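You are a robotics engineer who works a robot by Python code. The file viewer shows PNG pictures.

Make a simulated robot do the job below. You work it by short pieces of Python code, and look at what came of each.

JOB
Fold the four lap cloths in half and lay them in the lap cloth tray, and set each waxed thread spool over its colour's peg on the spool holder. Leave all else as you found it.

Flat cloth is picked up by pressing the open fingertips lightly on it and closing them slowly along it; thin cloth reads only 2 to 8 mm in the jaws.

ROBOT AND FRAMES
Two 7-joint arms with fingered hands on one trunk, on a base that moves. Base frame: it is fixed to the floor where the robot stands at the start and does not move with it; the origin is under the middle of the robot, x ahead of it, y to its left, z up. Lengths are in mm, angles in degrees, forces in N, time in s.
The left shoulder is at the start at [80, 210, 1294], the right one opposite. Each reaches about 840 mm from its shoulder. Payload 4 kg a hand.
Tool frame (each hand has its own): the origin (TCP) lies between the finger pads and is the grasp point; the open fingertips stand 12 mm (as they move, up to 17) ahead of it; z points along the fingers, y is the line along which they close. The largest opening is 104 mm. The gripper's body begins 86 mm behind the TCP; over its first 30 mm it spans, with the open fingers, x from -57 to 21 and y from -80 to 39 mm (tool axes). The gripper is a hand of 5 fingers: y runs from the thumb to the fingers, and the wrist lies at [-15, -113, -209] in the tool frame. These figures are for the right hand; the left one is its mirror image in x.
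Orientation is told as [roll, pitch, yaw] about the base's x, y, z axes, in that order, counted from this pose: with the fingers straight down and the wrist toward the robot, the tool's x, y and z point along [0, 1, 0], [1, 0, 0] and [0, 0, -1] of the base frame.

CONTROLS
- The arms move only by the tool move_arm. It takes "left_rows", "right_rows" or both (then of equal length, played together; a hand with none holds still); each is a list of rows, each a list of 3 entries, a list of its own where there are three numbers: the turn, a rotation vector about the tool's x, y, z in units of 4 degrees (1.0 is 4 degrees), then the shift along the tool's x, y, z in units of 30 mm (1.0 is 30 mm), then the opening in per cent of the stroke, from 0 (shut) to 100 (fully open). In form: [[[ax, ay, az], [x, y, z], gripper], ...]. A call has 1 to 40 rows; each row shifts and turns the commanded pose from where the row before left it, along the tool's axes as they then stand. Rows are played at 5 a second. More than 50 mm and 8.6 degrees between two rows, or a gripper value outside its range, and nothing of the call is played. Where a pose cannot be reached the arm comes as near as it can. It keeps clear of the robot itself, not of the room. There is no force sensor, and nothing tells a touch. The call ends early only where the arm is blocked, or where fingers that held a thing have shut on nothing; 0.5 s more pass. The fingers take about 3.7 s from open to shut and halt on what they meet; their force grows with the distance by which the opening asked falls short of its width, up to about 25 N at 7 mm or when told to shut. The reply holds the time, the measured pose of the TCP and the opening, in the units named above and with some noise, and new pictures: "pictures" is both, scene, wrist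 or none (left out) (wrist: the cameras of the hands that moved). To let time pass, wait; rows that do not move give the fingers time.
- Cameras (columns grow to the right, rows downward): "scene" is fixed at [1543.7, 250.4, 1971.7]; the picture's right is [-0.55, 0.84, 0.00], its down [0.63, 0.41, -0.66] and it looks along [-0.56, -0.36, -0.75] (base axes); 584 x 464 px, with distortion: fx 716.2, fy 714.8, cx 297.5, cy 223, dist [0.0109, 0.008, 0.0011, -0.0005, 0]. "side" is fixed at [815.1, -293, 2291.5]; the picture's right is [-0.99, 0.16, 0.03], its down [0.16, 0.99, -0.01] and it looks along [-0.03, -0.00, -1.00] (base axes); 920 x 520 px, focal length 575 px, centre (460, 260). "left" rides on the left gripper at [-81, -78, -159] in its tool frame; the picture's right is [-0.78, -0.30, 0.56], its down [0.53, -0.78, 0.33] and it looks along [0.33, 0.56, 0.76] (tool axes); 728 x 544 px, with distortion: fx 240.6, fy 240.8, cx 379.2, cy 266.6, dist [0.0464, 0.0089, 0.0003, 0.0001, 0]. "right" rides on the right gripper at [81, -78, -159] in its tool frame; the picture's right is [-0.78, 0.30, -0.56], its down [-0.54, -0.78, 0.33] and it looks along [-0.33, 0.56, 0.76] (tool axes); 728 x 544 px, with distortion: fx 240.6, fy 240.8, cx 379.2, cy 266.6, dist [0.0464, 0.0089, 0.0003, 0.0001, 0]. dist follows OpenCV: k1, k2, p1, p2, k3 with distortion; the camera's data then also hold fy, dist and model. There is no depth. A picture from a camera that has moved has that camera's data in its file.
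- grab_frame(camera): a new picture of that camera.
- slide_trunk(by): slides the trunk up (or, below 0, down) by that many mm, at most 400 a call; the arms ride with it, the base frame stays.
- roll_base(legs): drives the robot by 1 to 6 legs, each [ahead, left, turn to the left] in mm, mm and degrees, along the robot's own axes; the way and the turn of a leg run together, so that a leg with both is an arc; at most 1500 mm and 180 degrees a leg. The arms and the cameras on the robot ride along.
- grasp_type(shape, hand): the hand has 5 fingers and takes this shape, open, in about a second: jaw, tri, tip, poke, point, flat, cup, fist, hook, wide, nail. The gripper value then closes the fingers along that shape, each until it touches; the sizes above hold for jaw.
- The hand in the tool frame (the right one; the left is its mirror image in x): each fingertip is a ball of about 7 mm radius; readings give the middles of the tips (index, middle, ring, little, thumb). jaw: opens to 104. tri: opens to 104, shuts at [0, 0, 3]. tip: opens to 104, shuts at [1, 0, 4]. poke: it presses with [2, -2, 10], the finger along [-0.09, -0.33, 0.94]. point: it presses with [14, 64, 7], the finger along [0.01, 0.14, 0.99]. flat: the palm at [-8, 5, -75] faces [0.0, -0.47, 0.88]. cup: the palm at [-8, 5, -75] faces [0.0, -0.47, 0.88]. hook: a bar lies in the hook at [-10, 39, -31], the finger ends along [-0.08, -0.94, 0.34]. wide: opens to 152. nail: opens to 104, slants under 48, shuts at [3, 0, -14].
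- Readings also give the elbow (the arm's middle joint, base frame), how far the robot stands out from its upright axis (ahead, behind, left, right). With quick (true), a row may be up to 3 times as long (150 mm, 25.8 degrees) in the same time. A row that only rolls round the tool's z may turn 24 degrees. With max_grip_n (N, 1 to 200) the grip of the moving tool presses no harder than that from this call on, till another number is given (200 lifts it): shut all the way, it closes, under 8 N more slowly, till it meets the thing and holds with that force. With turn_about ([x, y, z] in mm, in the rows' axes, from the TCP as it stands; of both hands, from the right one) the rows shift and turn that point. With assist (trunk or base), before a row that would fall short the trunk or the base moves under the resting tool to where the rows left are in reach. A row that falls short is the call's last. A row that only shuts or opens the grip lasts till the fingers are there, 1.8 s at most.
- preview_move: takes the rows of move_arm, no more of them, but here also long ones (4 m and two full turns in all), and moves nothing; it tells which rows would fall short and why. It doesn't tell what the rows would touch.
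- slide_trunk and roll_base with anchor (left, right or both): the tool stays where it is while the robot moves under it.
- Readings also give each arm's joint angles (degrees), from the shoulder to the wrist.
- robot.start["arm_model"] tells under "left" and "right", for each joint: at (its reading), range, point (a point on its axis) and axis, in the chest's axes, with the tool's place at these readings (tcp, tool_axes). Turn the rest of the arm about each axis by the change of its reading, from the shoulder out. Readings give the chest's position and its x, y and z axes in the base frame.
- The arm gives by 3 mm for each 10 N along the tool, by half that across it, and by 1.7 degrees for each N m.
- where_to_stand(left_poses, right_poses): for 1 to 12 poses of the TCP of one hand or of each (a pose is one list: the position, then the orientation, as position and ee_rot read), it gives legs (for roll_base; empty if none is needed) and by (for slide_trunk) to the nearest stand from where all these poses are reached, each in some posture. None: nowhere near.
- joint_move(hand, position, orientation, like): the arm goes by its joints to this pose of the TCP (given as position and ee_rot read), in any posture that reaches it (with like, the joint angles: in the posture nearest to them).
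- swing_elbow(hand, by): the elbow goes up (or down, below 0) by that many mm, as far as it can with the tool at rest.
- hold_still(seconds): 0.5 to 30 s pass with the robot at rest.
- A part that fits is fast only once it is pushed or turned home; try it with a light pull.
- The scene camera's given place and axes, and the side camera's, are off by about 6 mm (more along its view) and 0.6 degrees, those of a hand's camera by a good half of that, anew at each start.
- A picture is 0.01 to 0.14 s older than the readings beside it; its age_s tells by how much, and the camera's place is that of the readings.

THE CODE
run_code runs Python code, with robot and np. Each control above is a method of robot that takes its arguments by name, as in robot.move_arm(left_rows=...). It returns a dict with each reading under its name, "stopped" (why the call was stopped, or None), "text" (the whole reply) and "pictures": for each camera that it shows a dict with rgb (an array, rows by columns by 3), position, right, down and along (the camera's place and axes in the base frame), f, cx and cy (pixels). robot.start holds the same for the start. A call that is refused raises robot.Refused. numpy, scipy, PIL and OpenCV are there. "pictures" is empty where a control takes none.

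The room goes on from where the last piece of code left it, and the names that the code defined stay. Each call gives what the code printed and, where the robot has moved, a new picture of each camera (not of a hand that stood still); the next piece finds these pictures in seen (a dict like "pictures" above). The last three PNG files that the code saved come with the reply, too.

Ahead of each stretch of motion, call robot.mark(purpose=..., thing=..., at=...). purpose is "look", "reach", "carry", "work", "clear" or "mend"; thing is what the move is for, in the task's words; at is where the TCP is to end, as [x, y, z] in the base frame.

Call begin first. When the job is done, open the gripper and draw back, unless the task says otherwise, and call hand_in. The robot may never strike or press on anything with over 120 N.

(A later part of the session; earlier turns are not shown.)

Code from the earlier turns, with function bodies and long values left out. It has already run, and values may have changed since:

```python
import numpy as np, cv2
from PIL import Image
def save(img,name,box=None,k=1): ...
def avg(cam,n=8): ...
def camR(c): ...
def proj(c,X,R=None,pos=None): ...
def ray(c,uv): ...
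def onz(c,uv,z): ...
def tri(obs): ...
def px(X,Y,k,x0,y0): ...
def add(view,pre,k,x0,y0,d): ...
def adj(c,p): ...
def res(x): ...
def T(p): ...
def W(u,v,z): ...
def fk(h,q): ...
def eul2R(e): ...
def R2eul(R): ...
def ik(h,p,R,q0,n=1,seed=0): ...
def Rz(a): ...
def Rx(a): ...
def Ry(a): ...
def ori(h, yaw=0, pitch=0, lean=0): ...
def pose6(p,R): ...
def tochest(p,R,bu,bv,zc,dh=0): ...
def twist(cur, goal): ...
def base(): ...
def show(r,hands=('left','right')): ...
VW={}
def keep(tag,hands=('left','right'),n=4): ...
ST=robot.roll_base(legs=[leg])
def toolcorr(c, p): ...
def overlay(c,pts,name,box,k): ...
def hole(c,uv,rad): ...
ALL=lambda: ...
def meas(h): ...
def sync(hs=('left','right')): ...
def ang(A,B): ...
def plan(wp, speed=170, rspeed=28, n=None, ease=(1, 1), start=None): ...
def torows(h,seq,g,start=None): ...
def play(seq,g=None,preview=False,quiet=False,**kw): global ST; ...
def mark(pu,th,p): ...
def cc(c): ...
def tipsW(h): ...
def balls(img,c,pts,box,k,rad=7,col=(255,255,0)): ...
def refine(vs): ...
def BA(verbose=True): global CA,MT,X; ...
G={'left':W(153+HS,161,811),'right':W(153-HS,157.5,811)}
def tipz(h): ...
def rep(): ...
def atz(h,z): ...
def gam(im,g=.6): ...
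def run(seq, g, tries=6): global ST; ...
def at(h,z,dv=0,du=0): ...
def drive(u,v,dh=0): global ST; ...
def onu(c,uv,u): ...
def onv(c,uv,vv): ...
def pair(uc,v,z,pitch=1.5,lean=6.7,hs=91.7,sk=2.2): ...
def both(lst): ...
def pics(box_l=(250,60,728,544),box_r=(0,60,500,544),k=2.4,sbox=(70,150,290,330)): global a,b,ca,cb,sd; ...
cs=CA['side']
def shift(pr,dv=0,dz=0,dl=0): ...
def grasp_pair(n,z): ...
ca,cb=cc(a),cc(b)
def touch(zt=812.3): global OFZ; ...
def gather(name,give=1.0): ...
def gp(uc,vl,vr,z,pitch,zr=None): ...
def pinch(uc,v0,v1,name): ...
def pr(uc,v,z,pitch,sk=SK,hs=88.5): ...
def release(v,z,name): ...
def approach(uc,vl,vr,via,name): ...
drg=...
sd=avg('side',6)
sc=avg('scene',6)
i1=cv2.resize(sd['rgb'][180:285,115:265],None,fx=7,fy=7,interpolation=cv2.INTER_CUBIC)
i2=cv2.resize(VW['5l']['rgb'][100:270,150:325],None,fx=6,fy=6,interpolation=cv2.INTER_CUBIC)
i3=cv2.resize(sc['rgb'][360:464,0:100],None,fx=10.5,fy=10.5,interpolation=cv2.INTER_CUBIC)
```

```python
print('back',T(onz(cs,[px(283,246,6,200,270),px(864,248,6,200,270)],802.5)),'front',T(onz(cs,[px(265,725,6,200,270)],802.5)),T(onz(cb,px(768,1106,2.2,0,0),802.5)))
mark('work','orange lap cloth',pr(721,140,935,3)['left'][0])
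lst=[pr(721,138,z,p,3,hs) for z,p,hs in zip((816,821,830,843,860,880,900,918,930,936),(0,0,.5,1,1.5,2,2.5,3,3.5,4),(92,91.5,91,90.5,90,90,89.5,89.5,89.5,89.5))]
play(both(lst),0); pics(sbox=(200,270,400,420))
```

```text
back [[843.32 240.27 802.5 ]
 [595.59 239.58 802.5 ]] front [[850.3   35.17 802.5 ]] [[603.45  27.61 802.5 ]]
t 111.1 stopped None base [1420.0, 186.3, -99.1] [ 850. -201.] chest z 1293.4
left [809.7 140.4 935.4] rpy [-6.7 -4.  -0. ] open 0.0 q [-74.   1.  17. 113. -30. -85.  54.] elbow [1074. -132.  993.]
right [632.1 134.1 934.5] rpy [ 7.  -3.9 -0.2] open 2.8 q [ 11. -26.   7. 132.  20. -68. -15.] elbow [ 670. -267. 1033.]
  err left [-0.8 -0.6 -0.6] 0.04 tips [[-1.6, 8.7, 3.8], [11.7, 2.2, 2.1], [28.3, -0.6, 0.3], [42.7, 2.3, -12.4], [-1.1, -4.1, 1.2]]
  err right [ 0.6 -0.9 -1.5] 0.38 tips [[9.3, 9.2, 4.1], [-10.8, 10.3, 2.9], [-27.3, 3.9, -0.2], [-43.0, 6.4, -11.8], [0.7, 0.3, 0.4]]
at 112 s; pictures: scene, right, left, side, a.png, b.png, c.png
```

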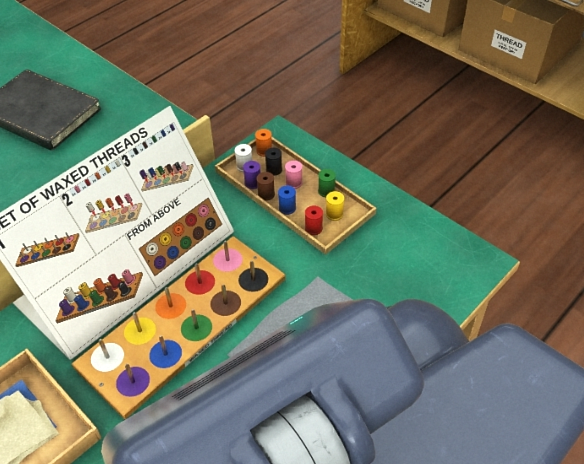

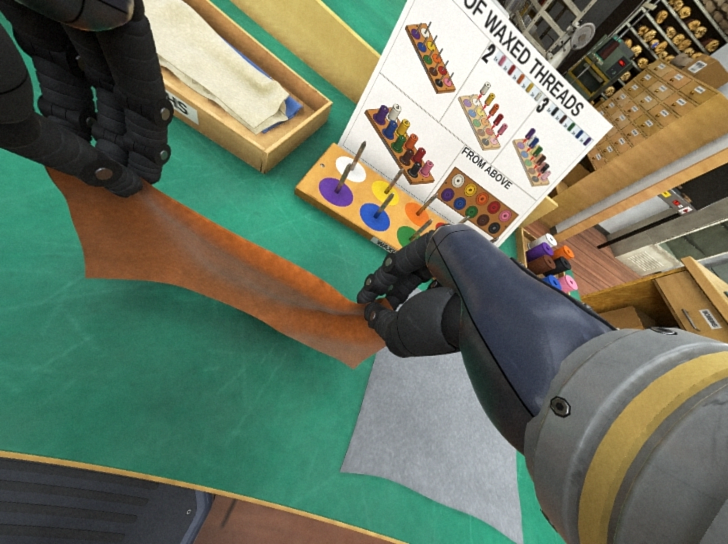

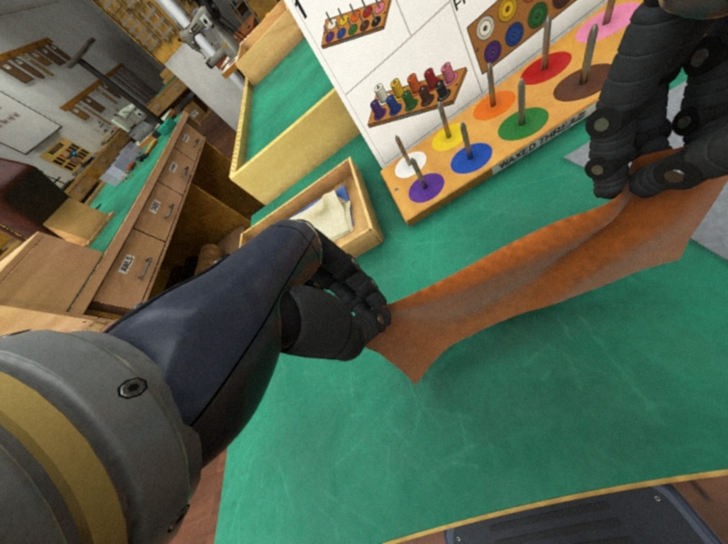

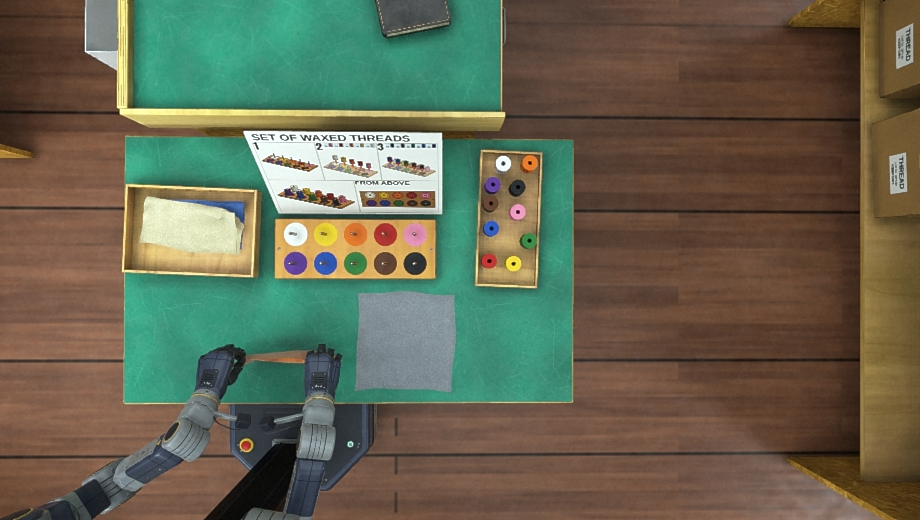

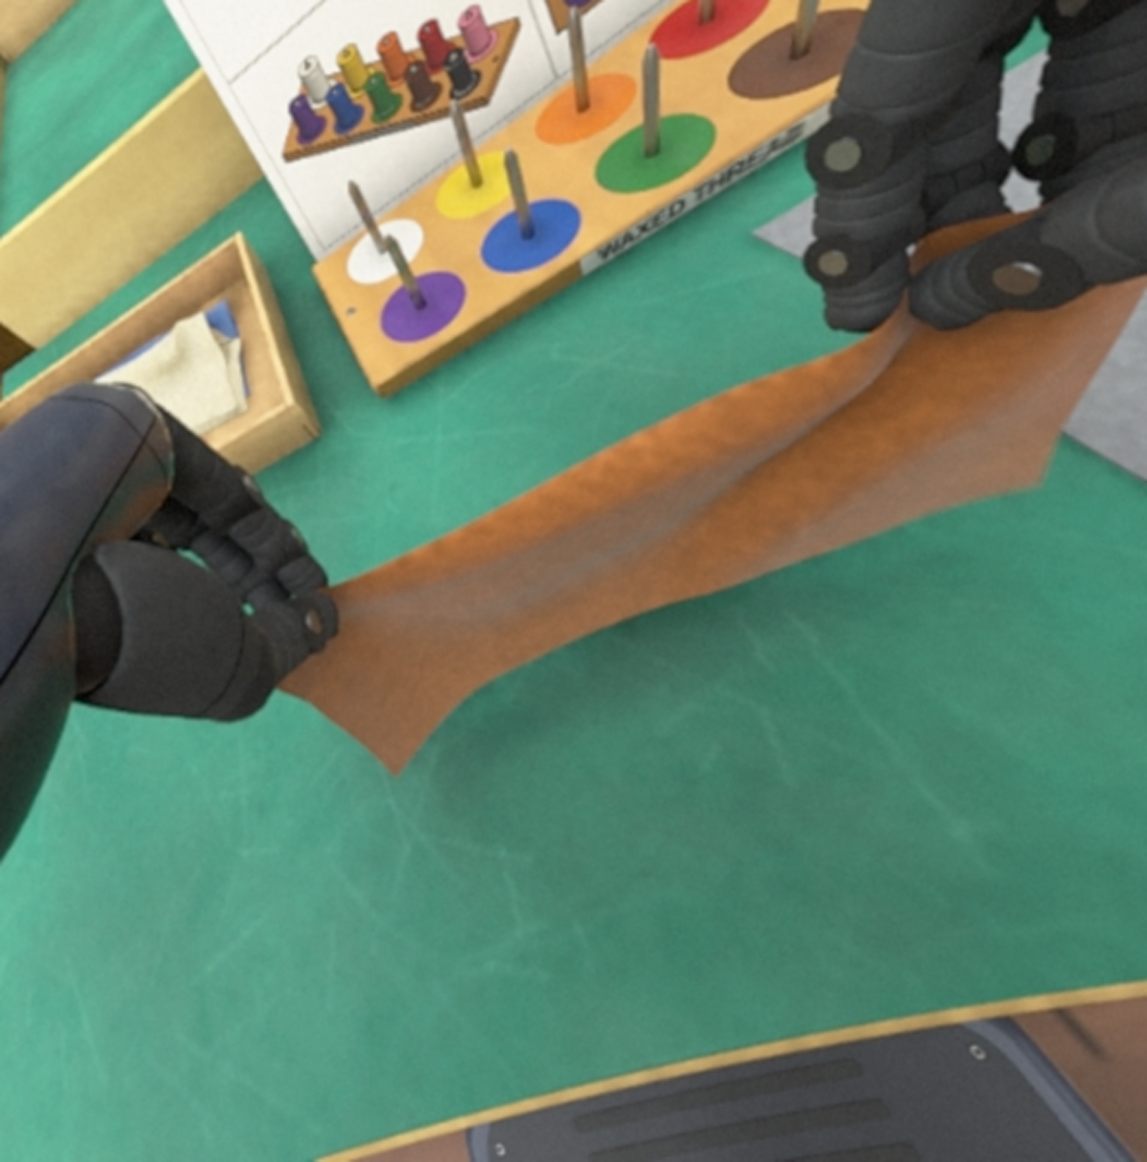

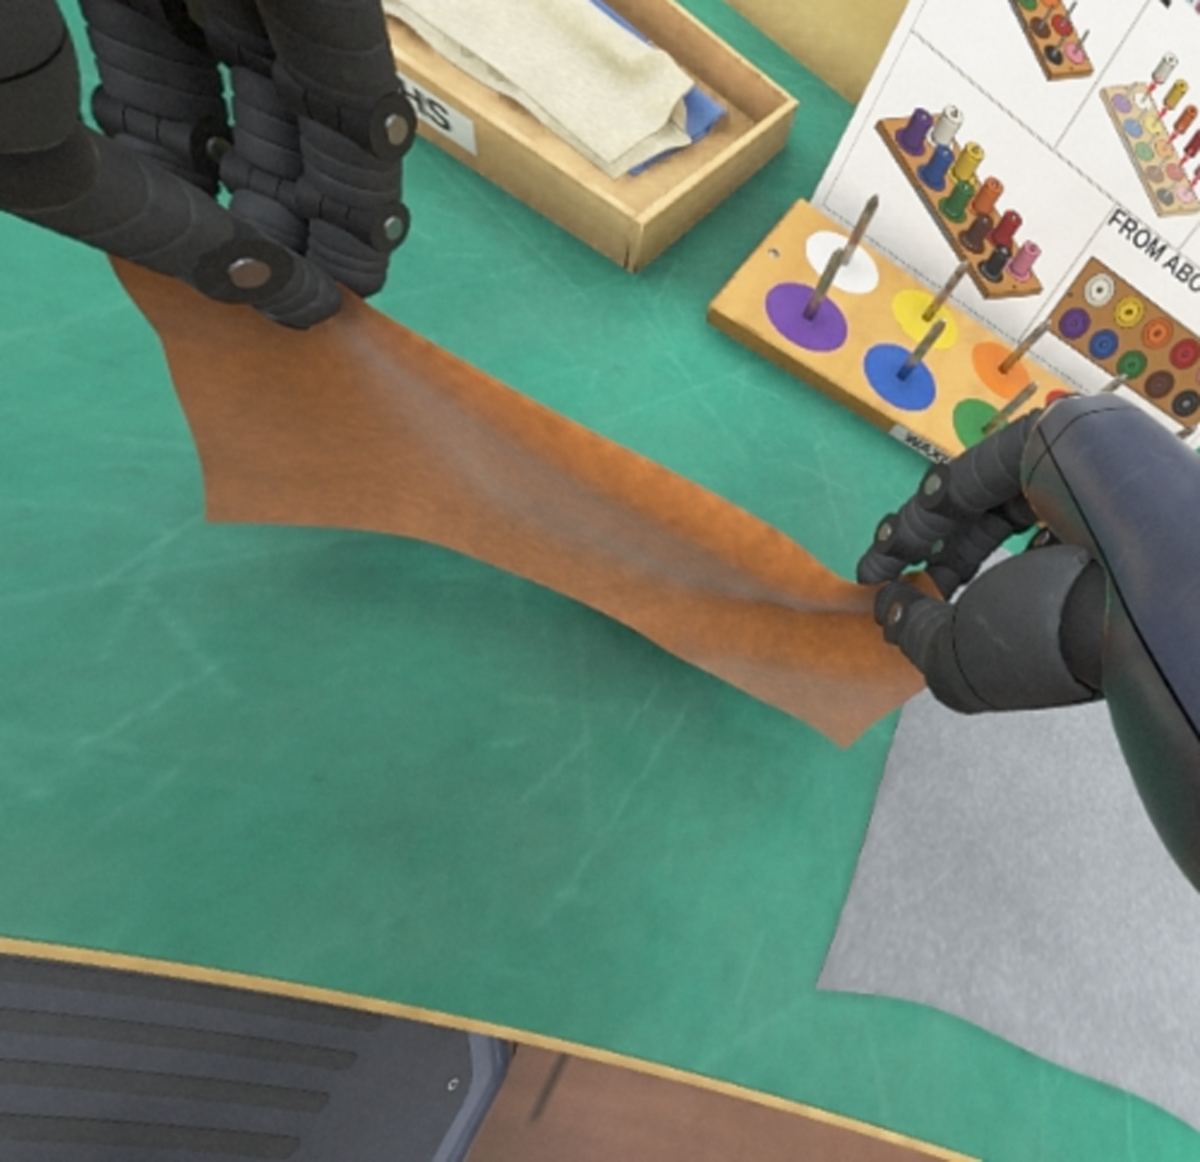

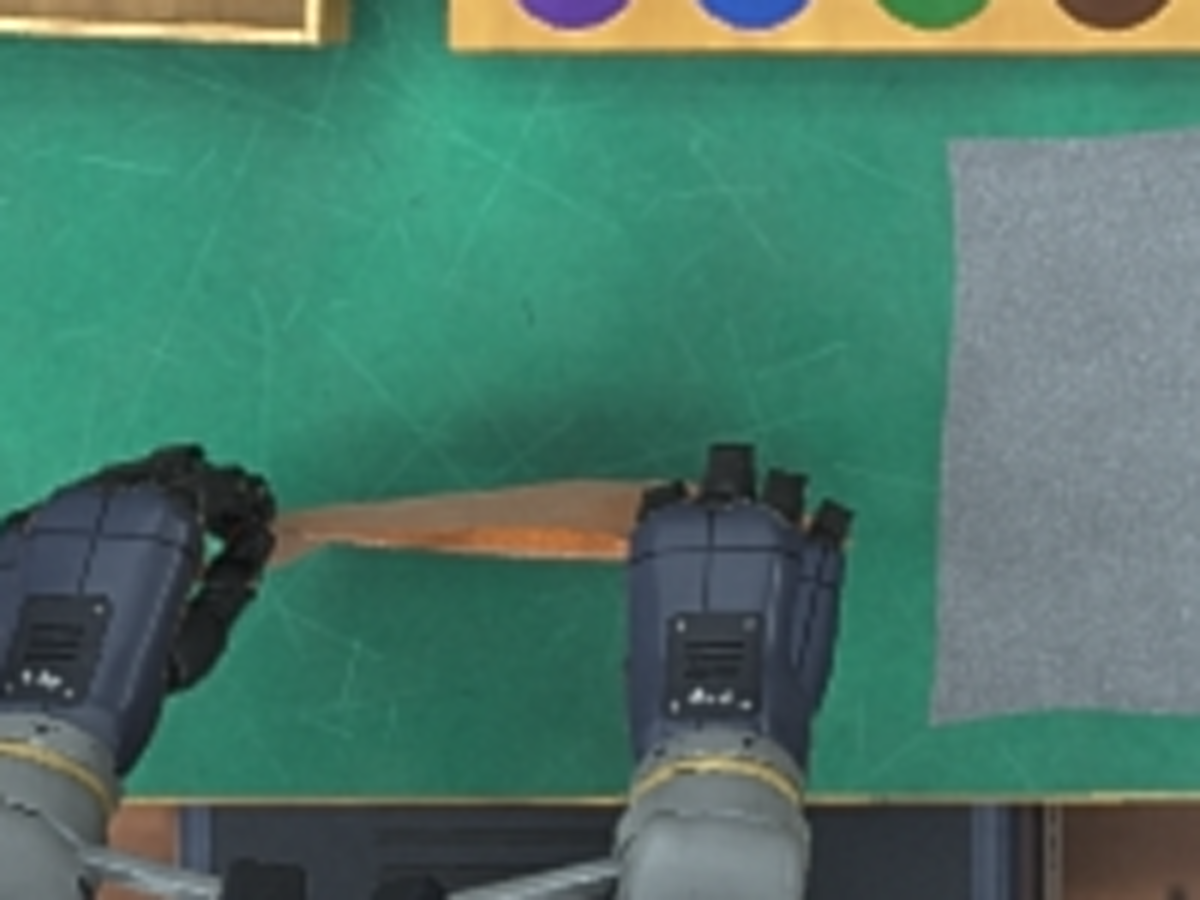

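```python
keep('6',n=3)
UT=972.
mark('carry','orange lap cloth',pr(UT,490,850,3)['left'][0])
hs=89.5
s1=plan(both([pr(790,165,948,5,3,hs),pr(910,225,950,6,3,hs),pr(UT-4,280,943,6,3,hs),pr(UT,315,936,6,3,hs)]),speed=130,ease=(1,0))
s2=plan(both([pr(UT,355,930,6,3,hs),pr(UT,402,920,6,3,hs),pr(UT,445,903,5,3,hs),pr(UT,461,889,5,3,hs),pr(UT,479,868,4,3,hs),pr(UT,490,851,3,3,hs)]),speed=90,ease=(0,1),start={h:s1[h][-1] for h in s1})
play({h:s1[h]+s2[h] for h in s1},0); pics()
```

```text
t 122.2 stopped None base [1420.0, 186.3, -99.1] [ 850. -201.] chest z 1294.0
left [1060.6  493.5  851.3] rpy [-6.8 -3.3 -0.1] open 0.0 q [-14.  49.  51.  42. -12. -45. -29.] elbow [ 994.   85. 1087.]
right [883.3 487.3 850.1] rpy [ 6.9 -3.  -0. ] open 2.8 q [-16.  53. -27.  27.   2. -40.  42.] elbow [ 694.  102. 1098.]
  err left [-0.9  0.5  0.3] 0.35 tips [[-2.0, 9.1, 3.8], [11.7, 2.2, 2.1], [28.3, -0.6, 0.3], [42.7, 2.3, -12.4], [-1.1, -4.1, 1.2]]
  err right [ 0.8  0.3 -0.9] 0.2 tips [[9.3, 9.2, 4.1], [-10.8, 10.3, 2.9], [-27.3, 3.9, -0.2], [-43.0, 6.4, -11.8], [0.7, 0.3, 0.4]]
at 122 s; pictures: scene, right, left, side, a.png, b.png, c.png
```

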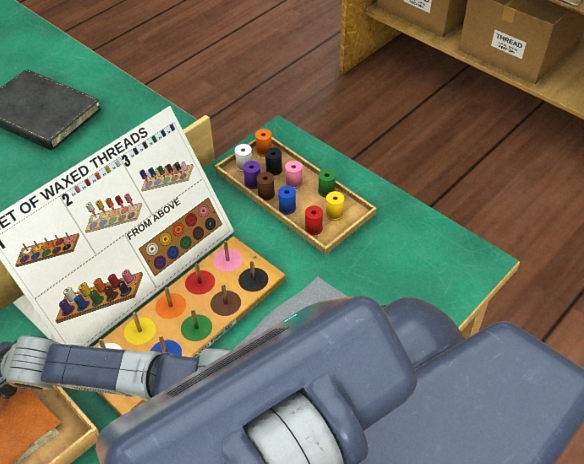

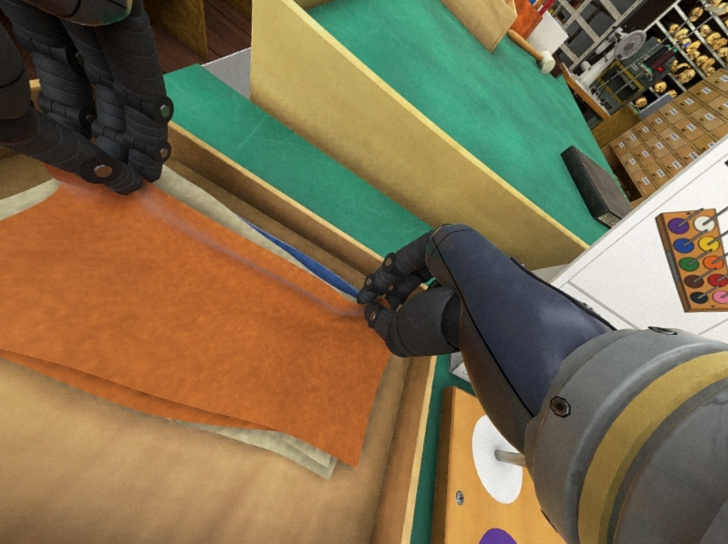

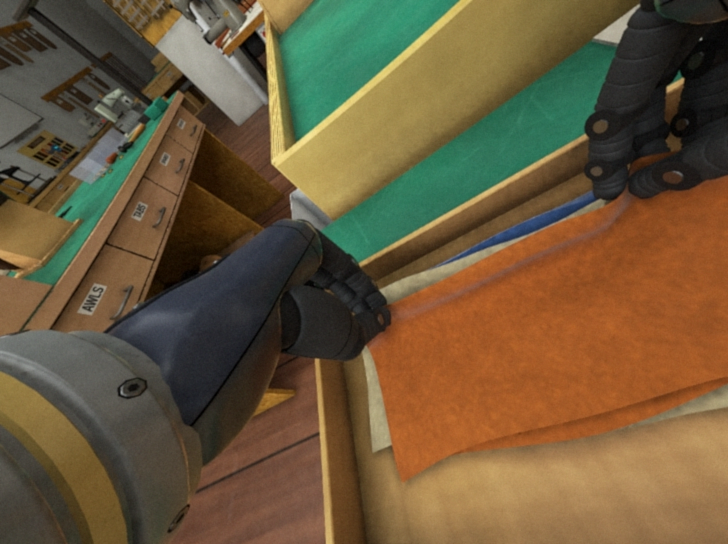

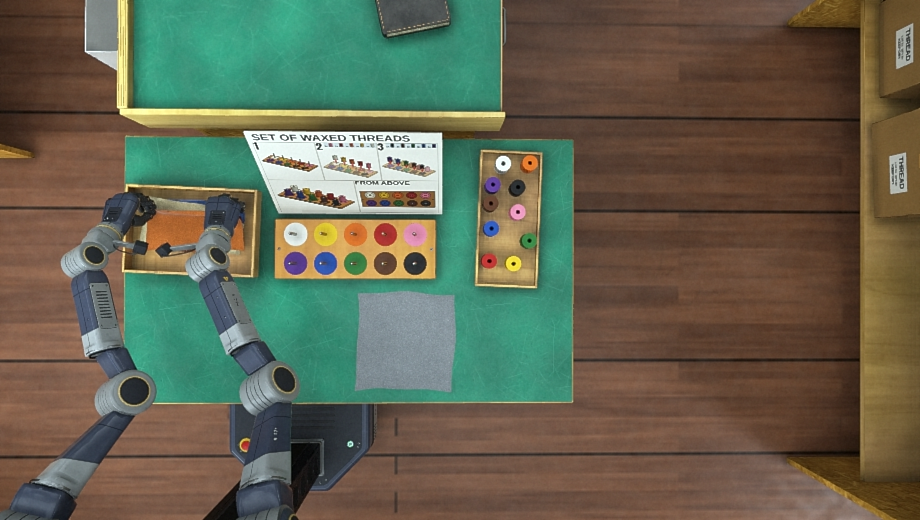

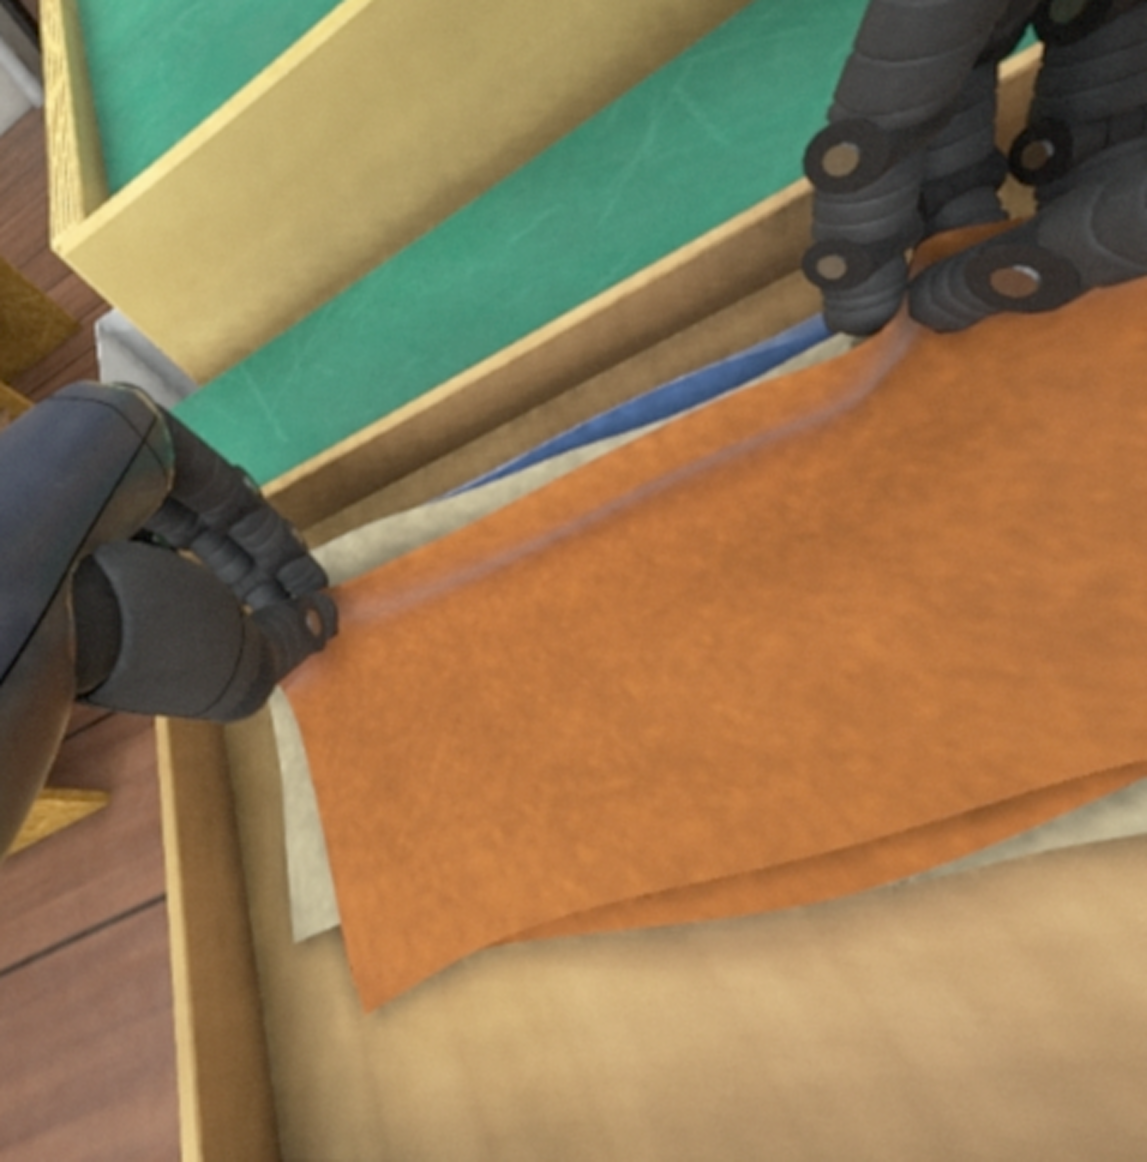

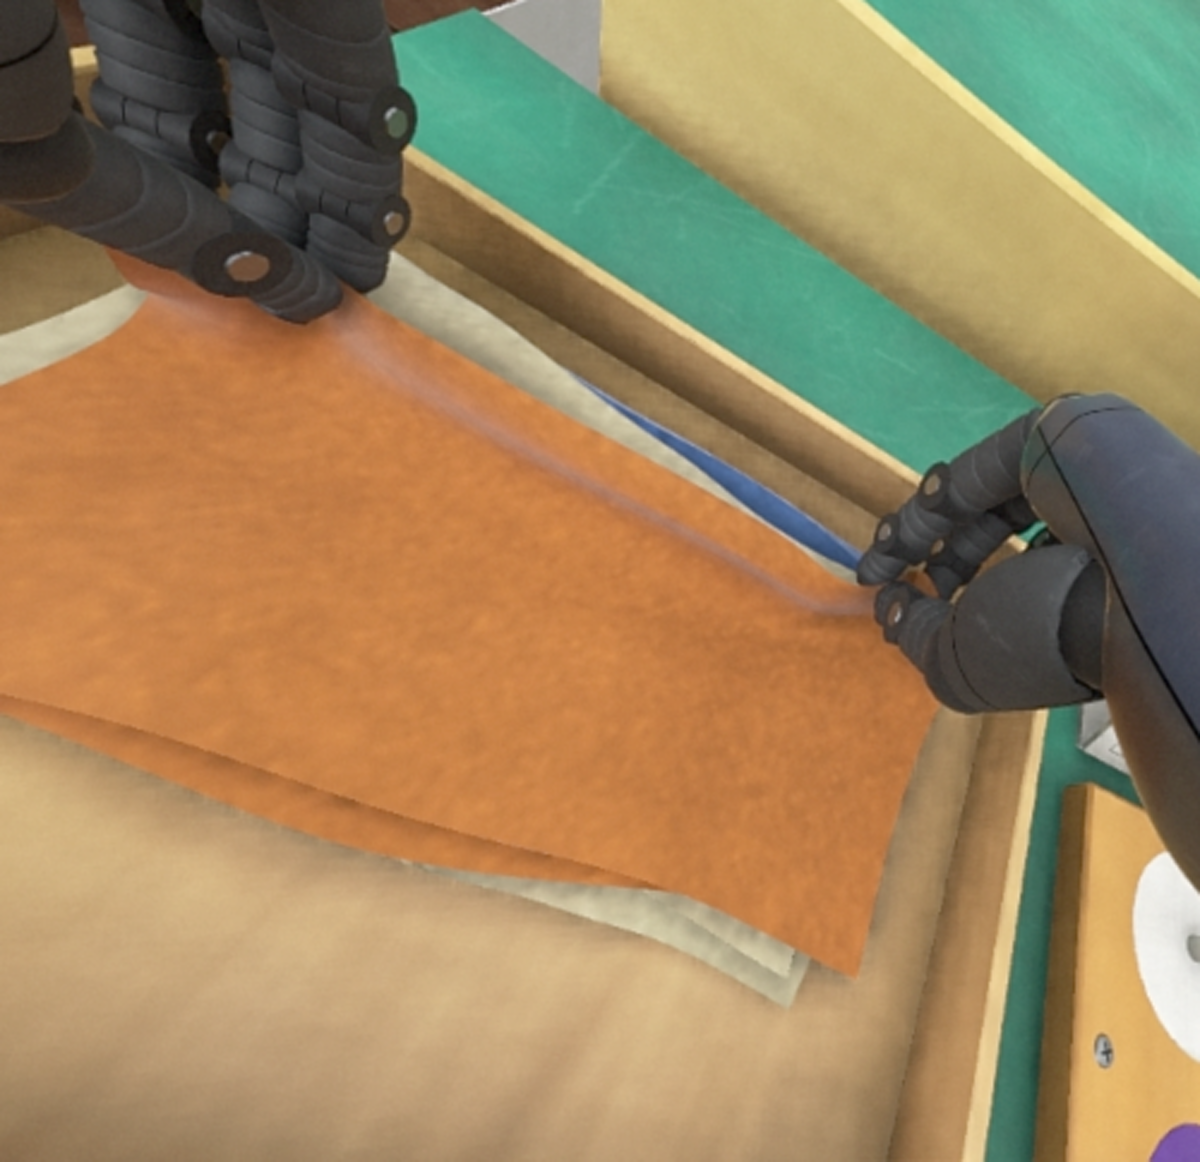

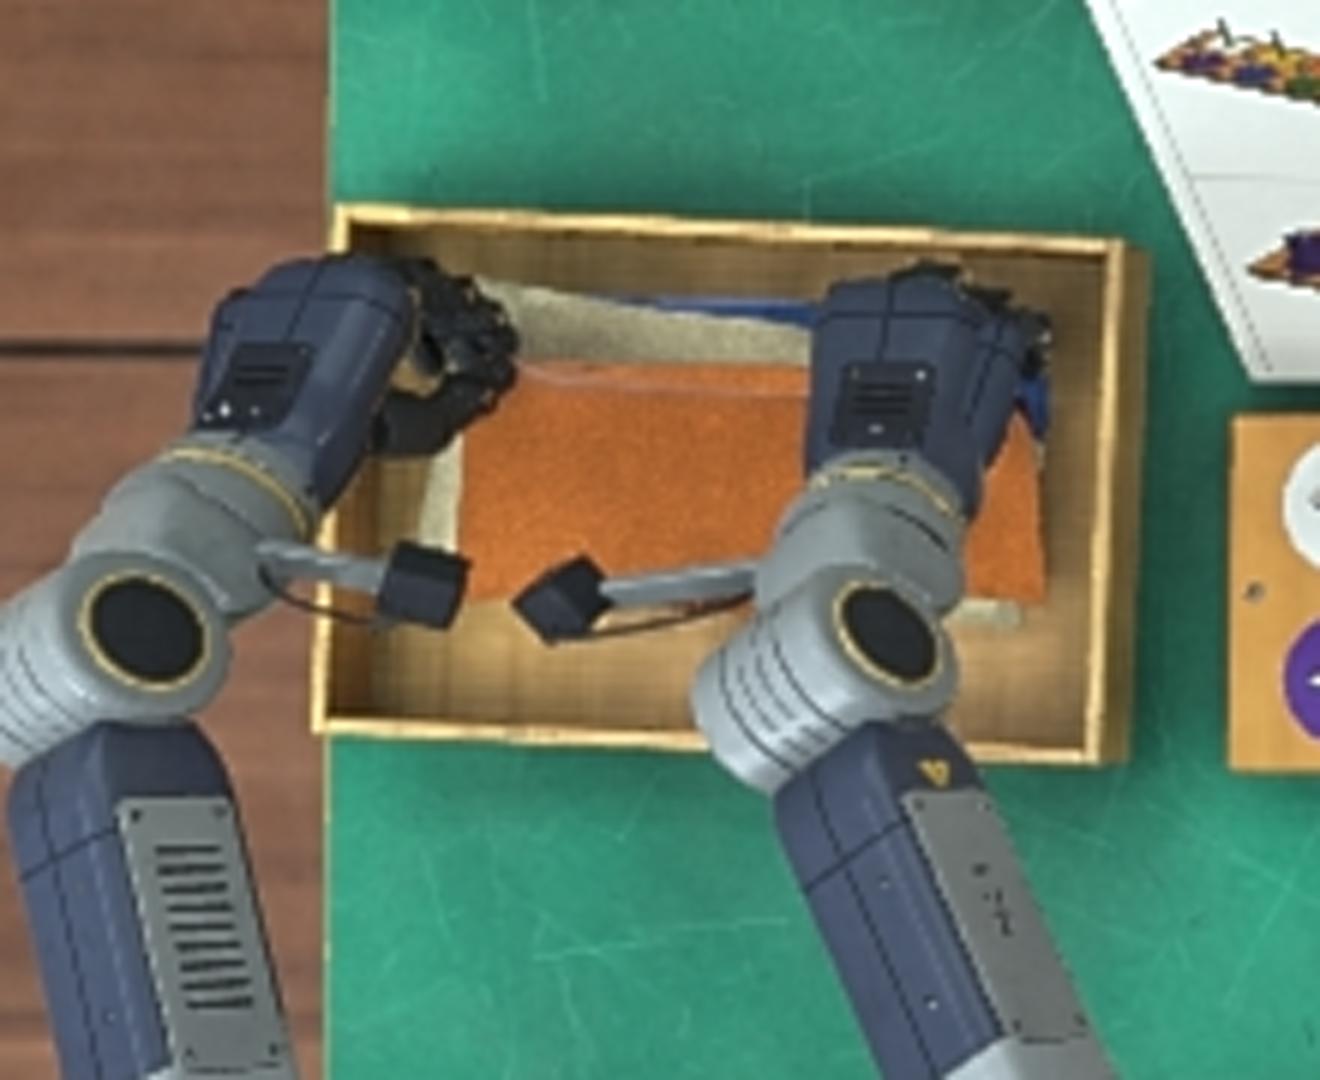

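```python
def release(v,z,name,hs=89.5,sk=3):
    q=lambda dv,dz,p: pr(UT,v+dv,z+dz,p,sk,hs)
    rel=[q(2,-1,4),q(3,-1.5,5),q(4,-1,5),q(5,0,5),q(5,3,5),q(5,10,5),q(3,22,5),q(-2,37,4)]
    mark('clear',name+' lap cloth',rel[-1]['left'][0])
    return play(both(rel),[12,18,24,30,34,38,42,45],quiet=True)
release(490,851,'orange')
mark('reach','grey lap cloth',W(437+92,167,813))
seq=plan(both([pr(UT-4,470,905,3,3,90),pr(945,390,918,2,2,90),pr(860,270,912,0,2,91),gp(735,178,174,872,-3)]),speed=180)
play(seq,45,quiet=True)
u0,v0=T([*base()[:2],0])[:2]
drive(u0-290,v0)
keep('7',n=4)
sd=avg('side',6); save(sd['rgb'],'c.png',(115,180,265,285),7)
```

```text
t 131.0 stopped None base [1130.0, 233.8, -99.6] [ 557. -200.] chest z 1293.9
left [529.3 176.4 871.4] rpy [-6.3  2.8 -0.3] open 45.8 q [-88.   2.  44. 102. -21. -75.  46.] elbow [ 768. -135.  994.]
right [347.1 171.5 870.6] rpy [ 6.7  2.8 -0.5] open 45.1 q [ 22. -16.  -9. 116.  12. -68. -13.] elbow [ 383. -216. 1011.]
at 131 s; pictures: scene, right, left, side, c.png
```

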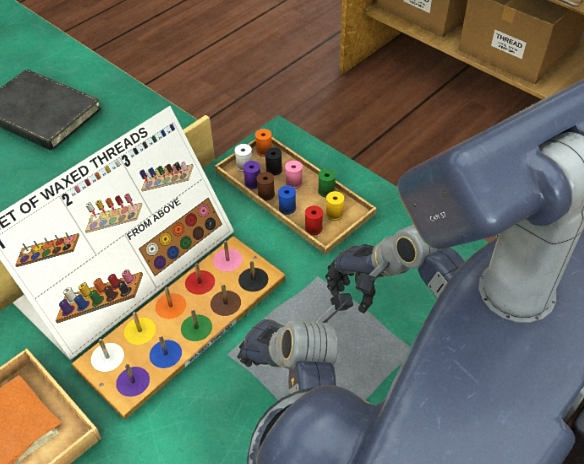

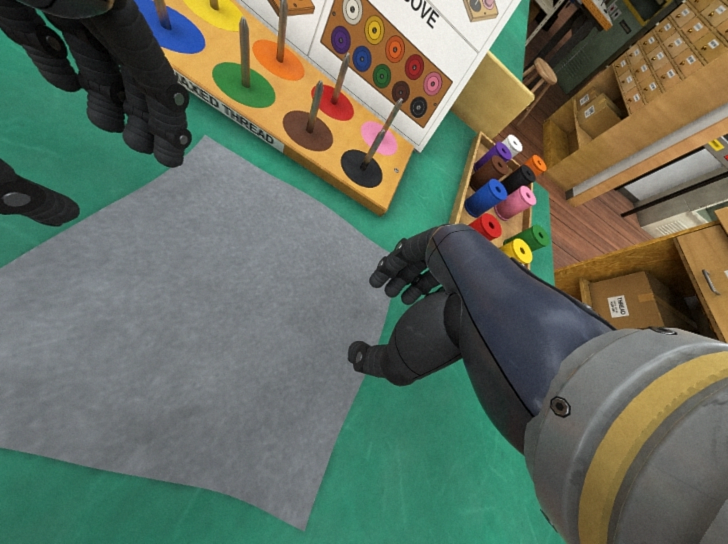

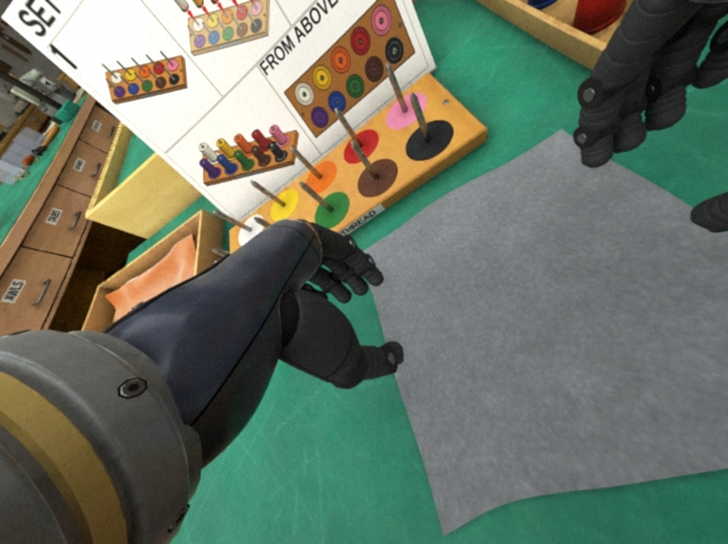

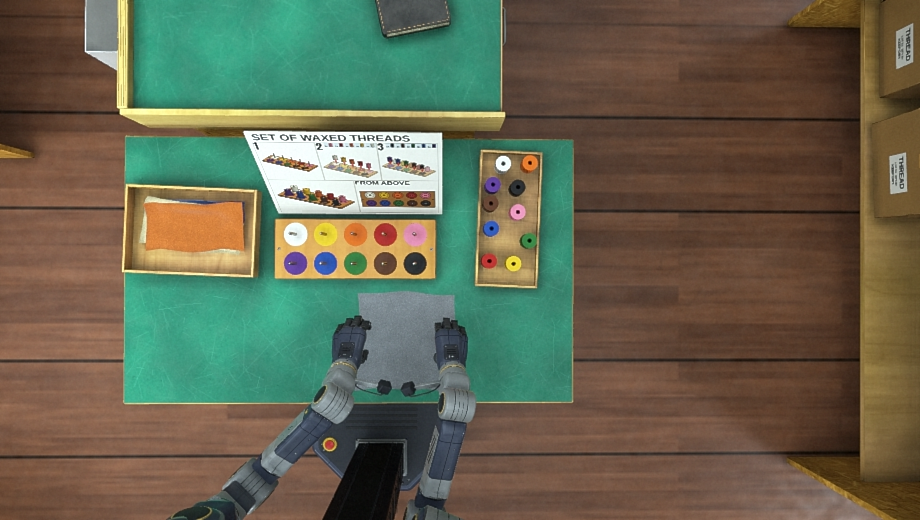

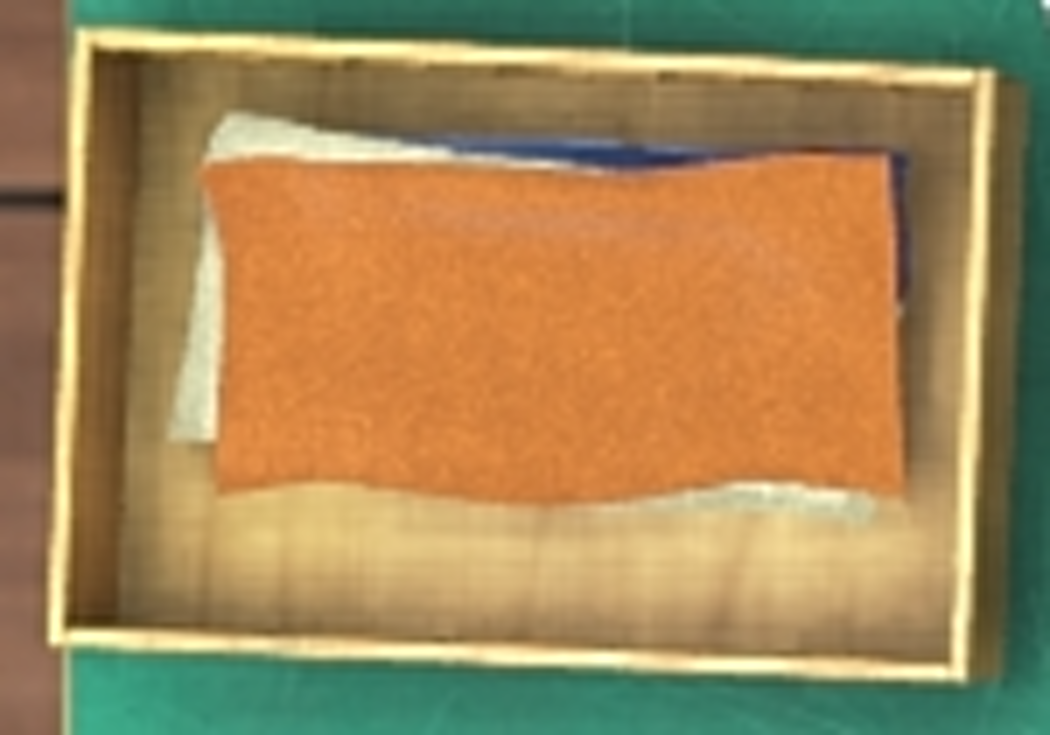

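```python
vl,vr=167,163
s1=plan(both([gp(437,vl,vr,824,-3.5)]),speed=110,ease=(1,0))
s2=both([gp(437,vl,vr,z,-3.5) for z in (818.5,815.5,813.3)])
play({h:s1[h]+s2[h] for h in s1},45); rep()
keep('8',n=4)
if min(ST[h+'_position'][2] for h in G)>814.0:
    drg=both([gp(437,vl-d,vr-d,813.,-3.5) for d in (2,7,14,21,28,35,41,45,47)])
    mark('work','grey lap cloth',drg['left'][-1][0])
    run(drg,45); rep()
pics(box_l=(250,0,728,544),box_r=(0,0,500,544),k=2.2,sbox=(310,270,510,420))
```

```text
t 132.7 stopped None base [1130.0, 233.8, -99.6] [ 557. -200.] chest z 1294.1
left [529.4 167.7 815. ] rpy [-6.7  3.1  0.1] open 46.0 q [-89.  -2.  41.  94. -22. -66.  55.] elbow [ 792. -133.  995.]
right [345.7 163.6 815.1] rpy [ 6.4  3.2 -0.1] open 45.2 q [ 22. -18.  -7. 107.  14. -58. -18.] elbow [ 388. -228. 1016.]
  err left [0.4 0.7 1.7] 0.4 tips [[-6.2, 30.1, 3.3], [11.6, 29.6, 2.8], [26.5, 30.6, 0.7], [42.9, 34.1, -12.2], [0.9, -32.0, 2.7]]
  err right [0.7 0.6 1.8] 0.44 tips [[5.7, 30.0, 4.0], [-11.2, 30.1, 3.3], [-27.4, 30.9, 0.7], [-42.3, 32.2, -12.4], [0.3, -30.8, 3.8]]
132.7 None
  left 813.3 815.0 46.0 [810.8 809.3 809.6 820.3 813.9] [ 30.1  29.6  30.6  34.1 -32. ]
  right 813.3 815.1 45.2 [810.1 808.9 809.6 820.9 813.1] [ 30.   30.1  30.9  32.2 -30.8]
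134.9 None
  left 813.0 814.8 46.4 [810.6 809.1 809.4 820.1 813.7] [ 30.1  28.2  30.6  34.1 -32. ]
  right 813.0 815.3 46.3 [809.7 808.4 809.8 821.1 813.2] [ 30.6  28.2  30.9  32.2 -30.8]
at 135 s; pictures: scene, right, left, side, a.png, b.png, c.png
```

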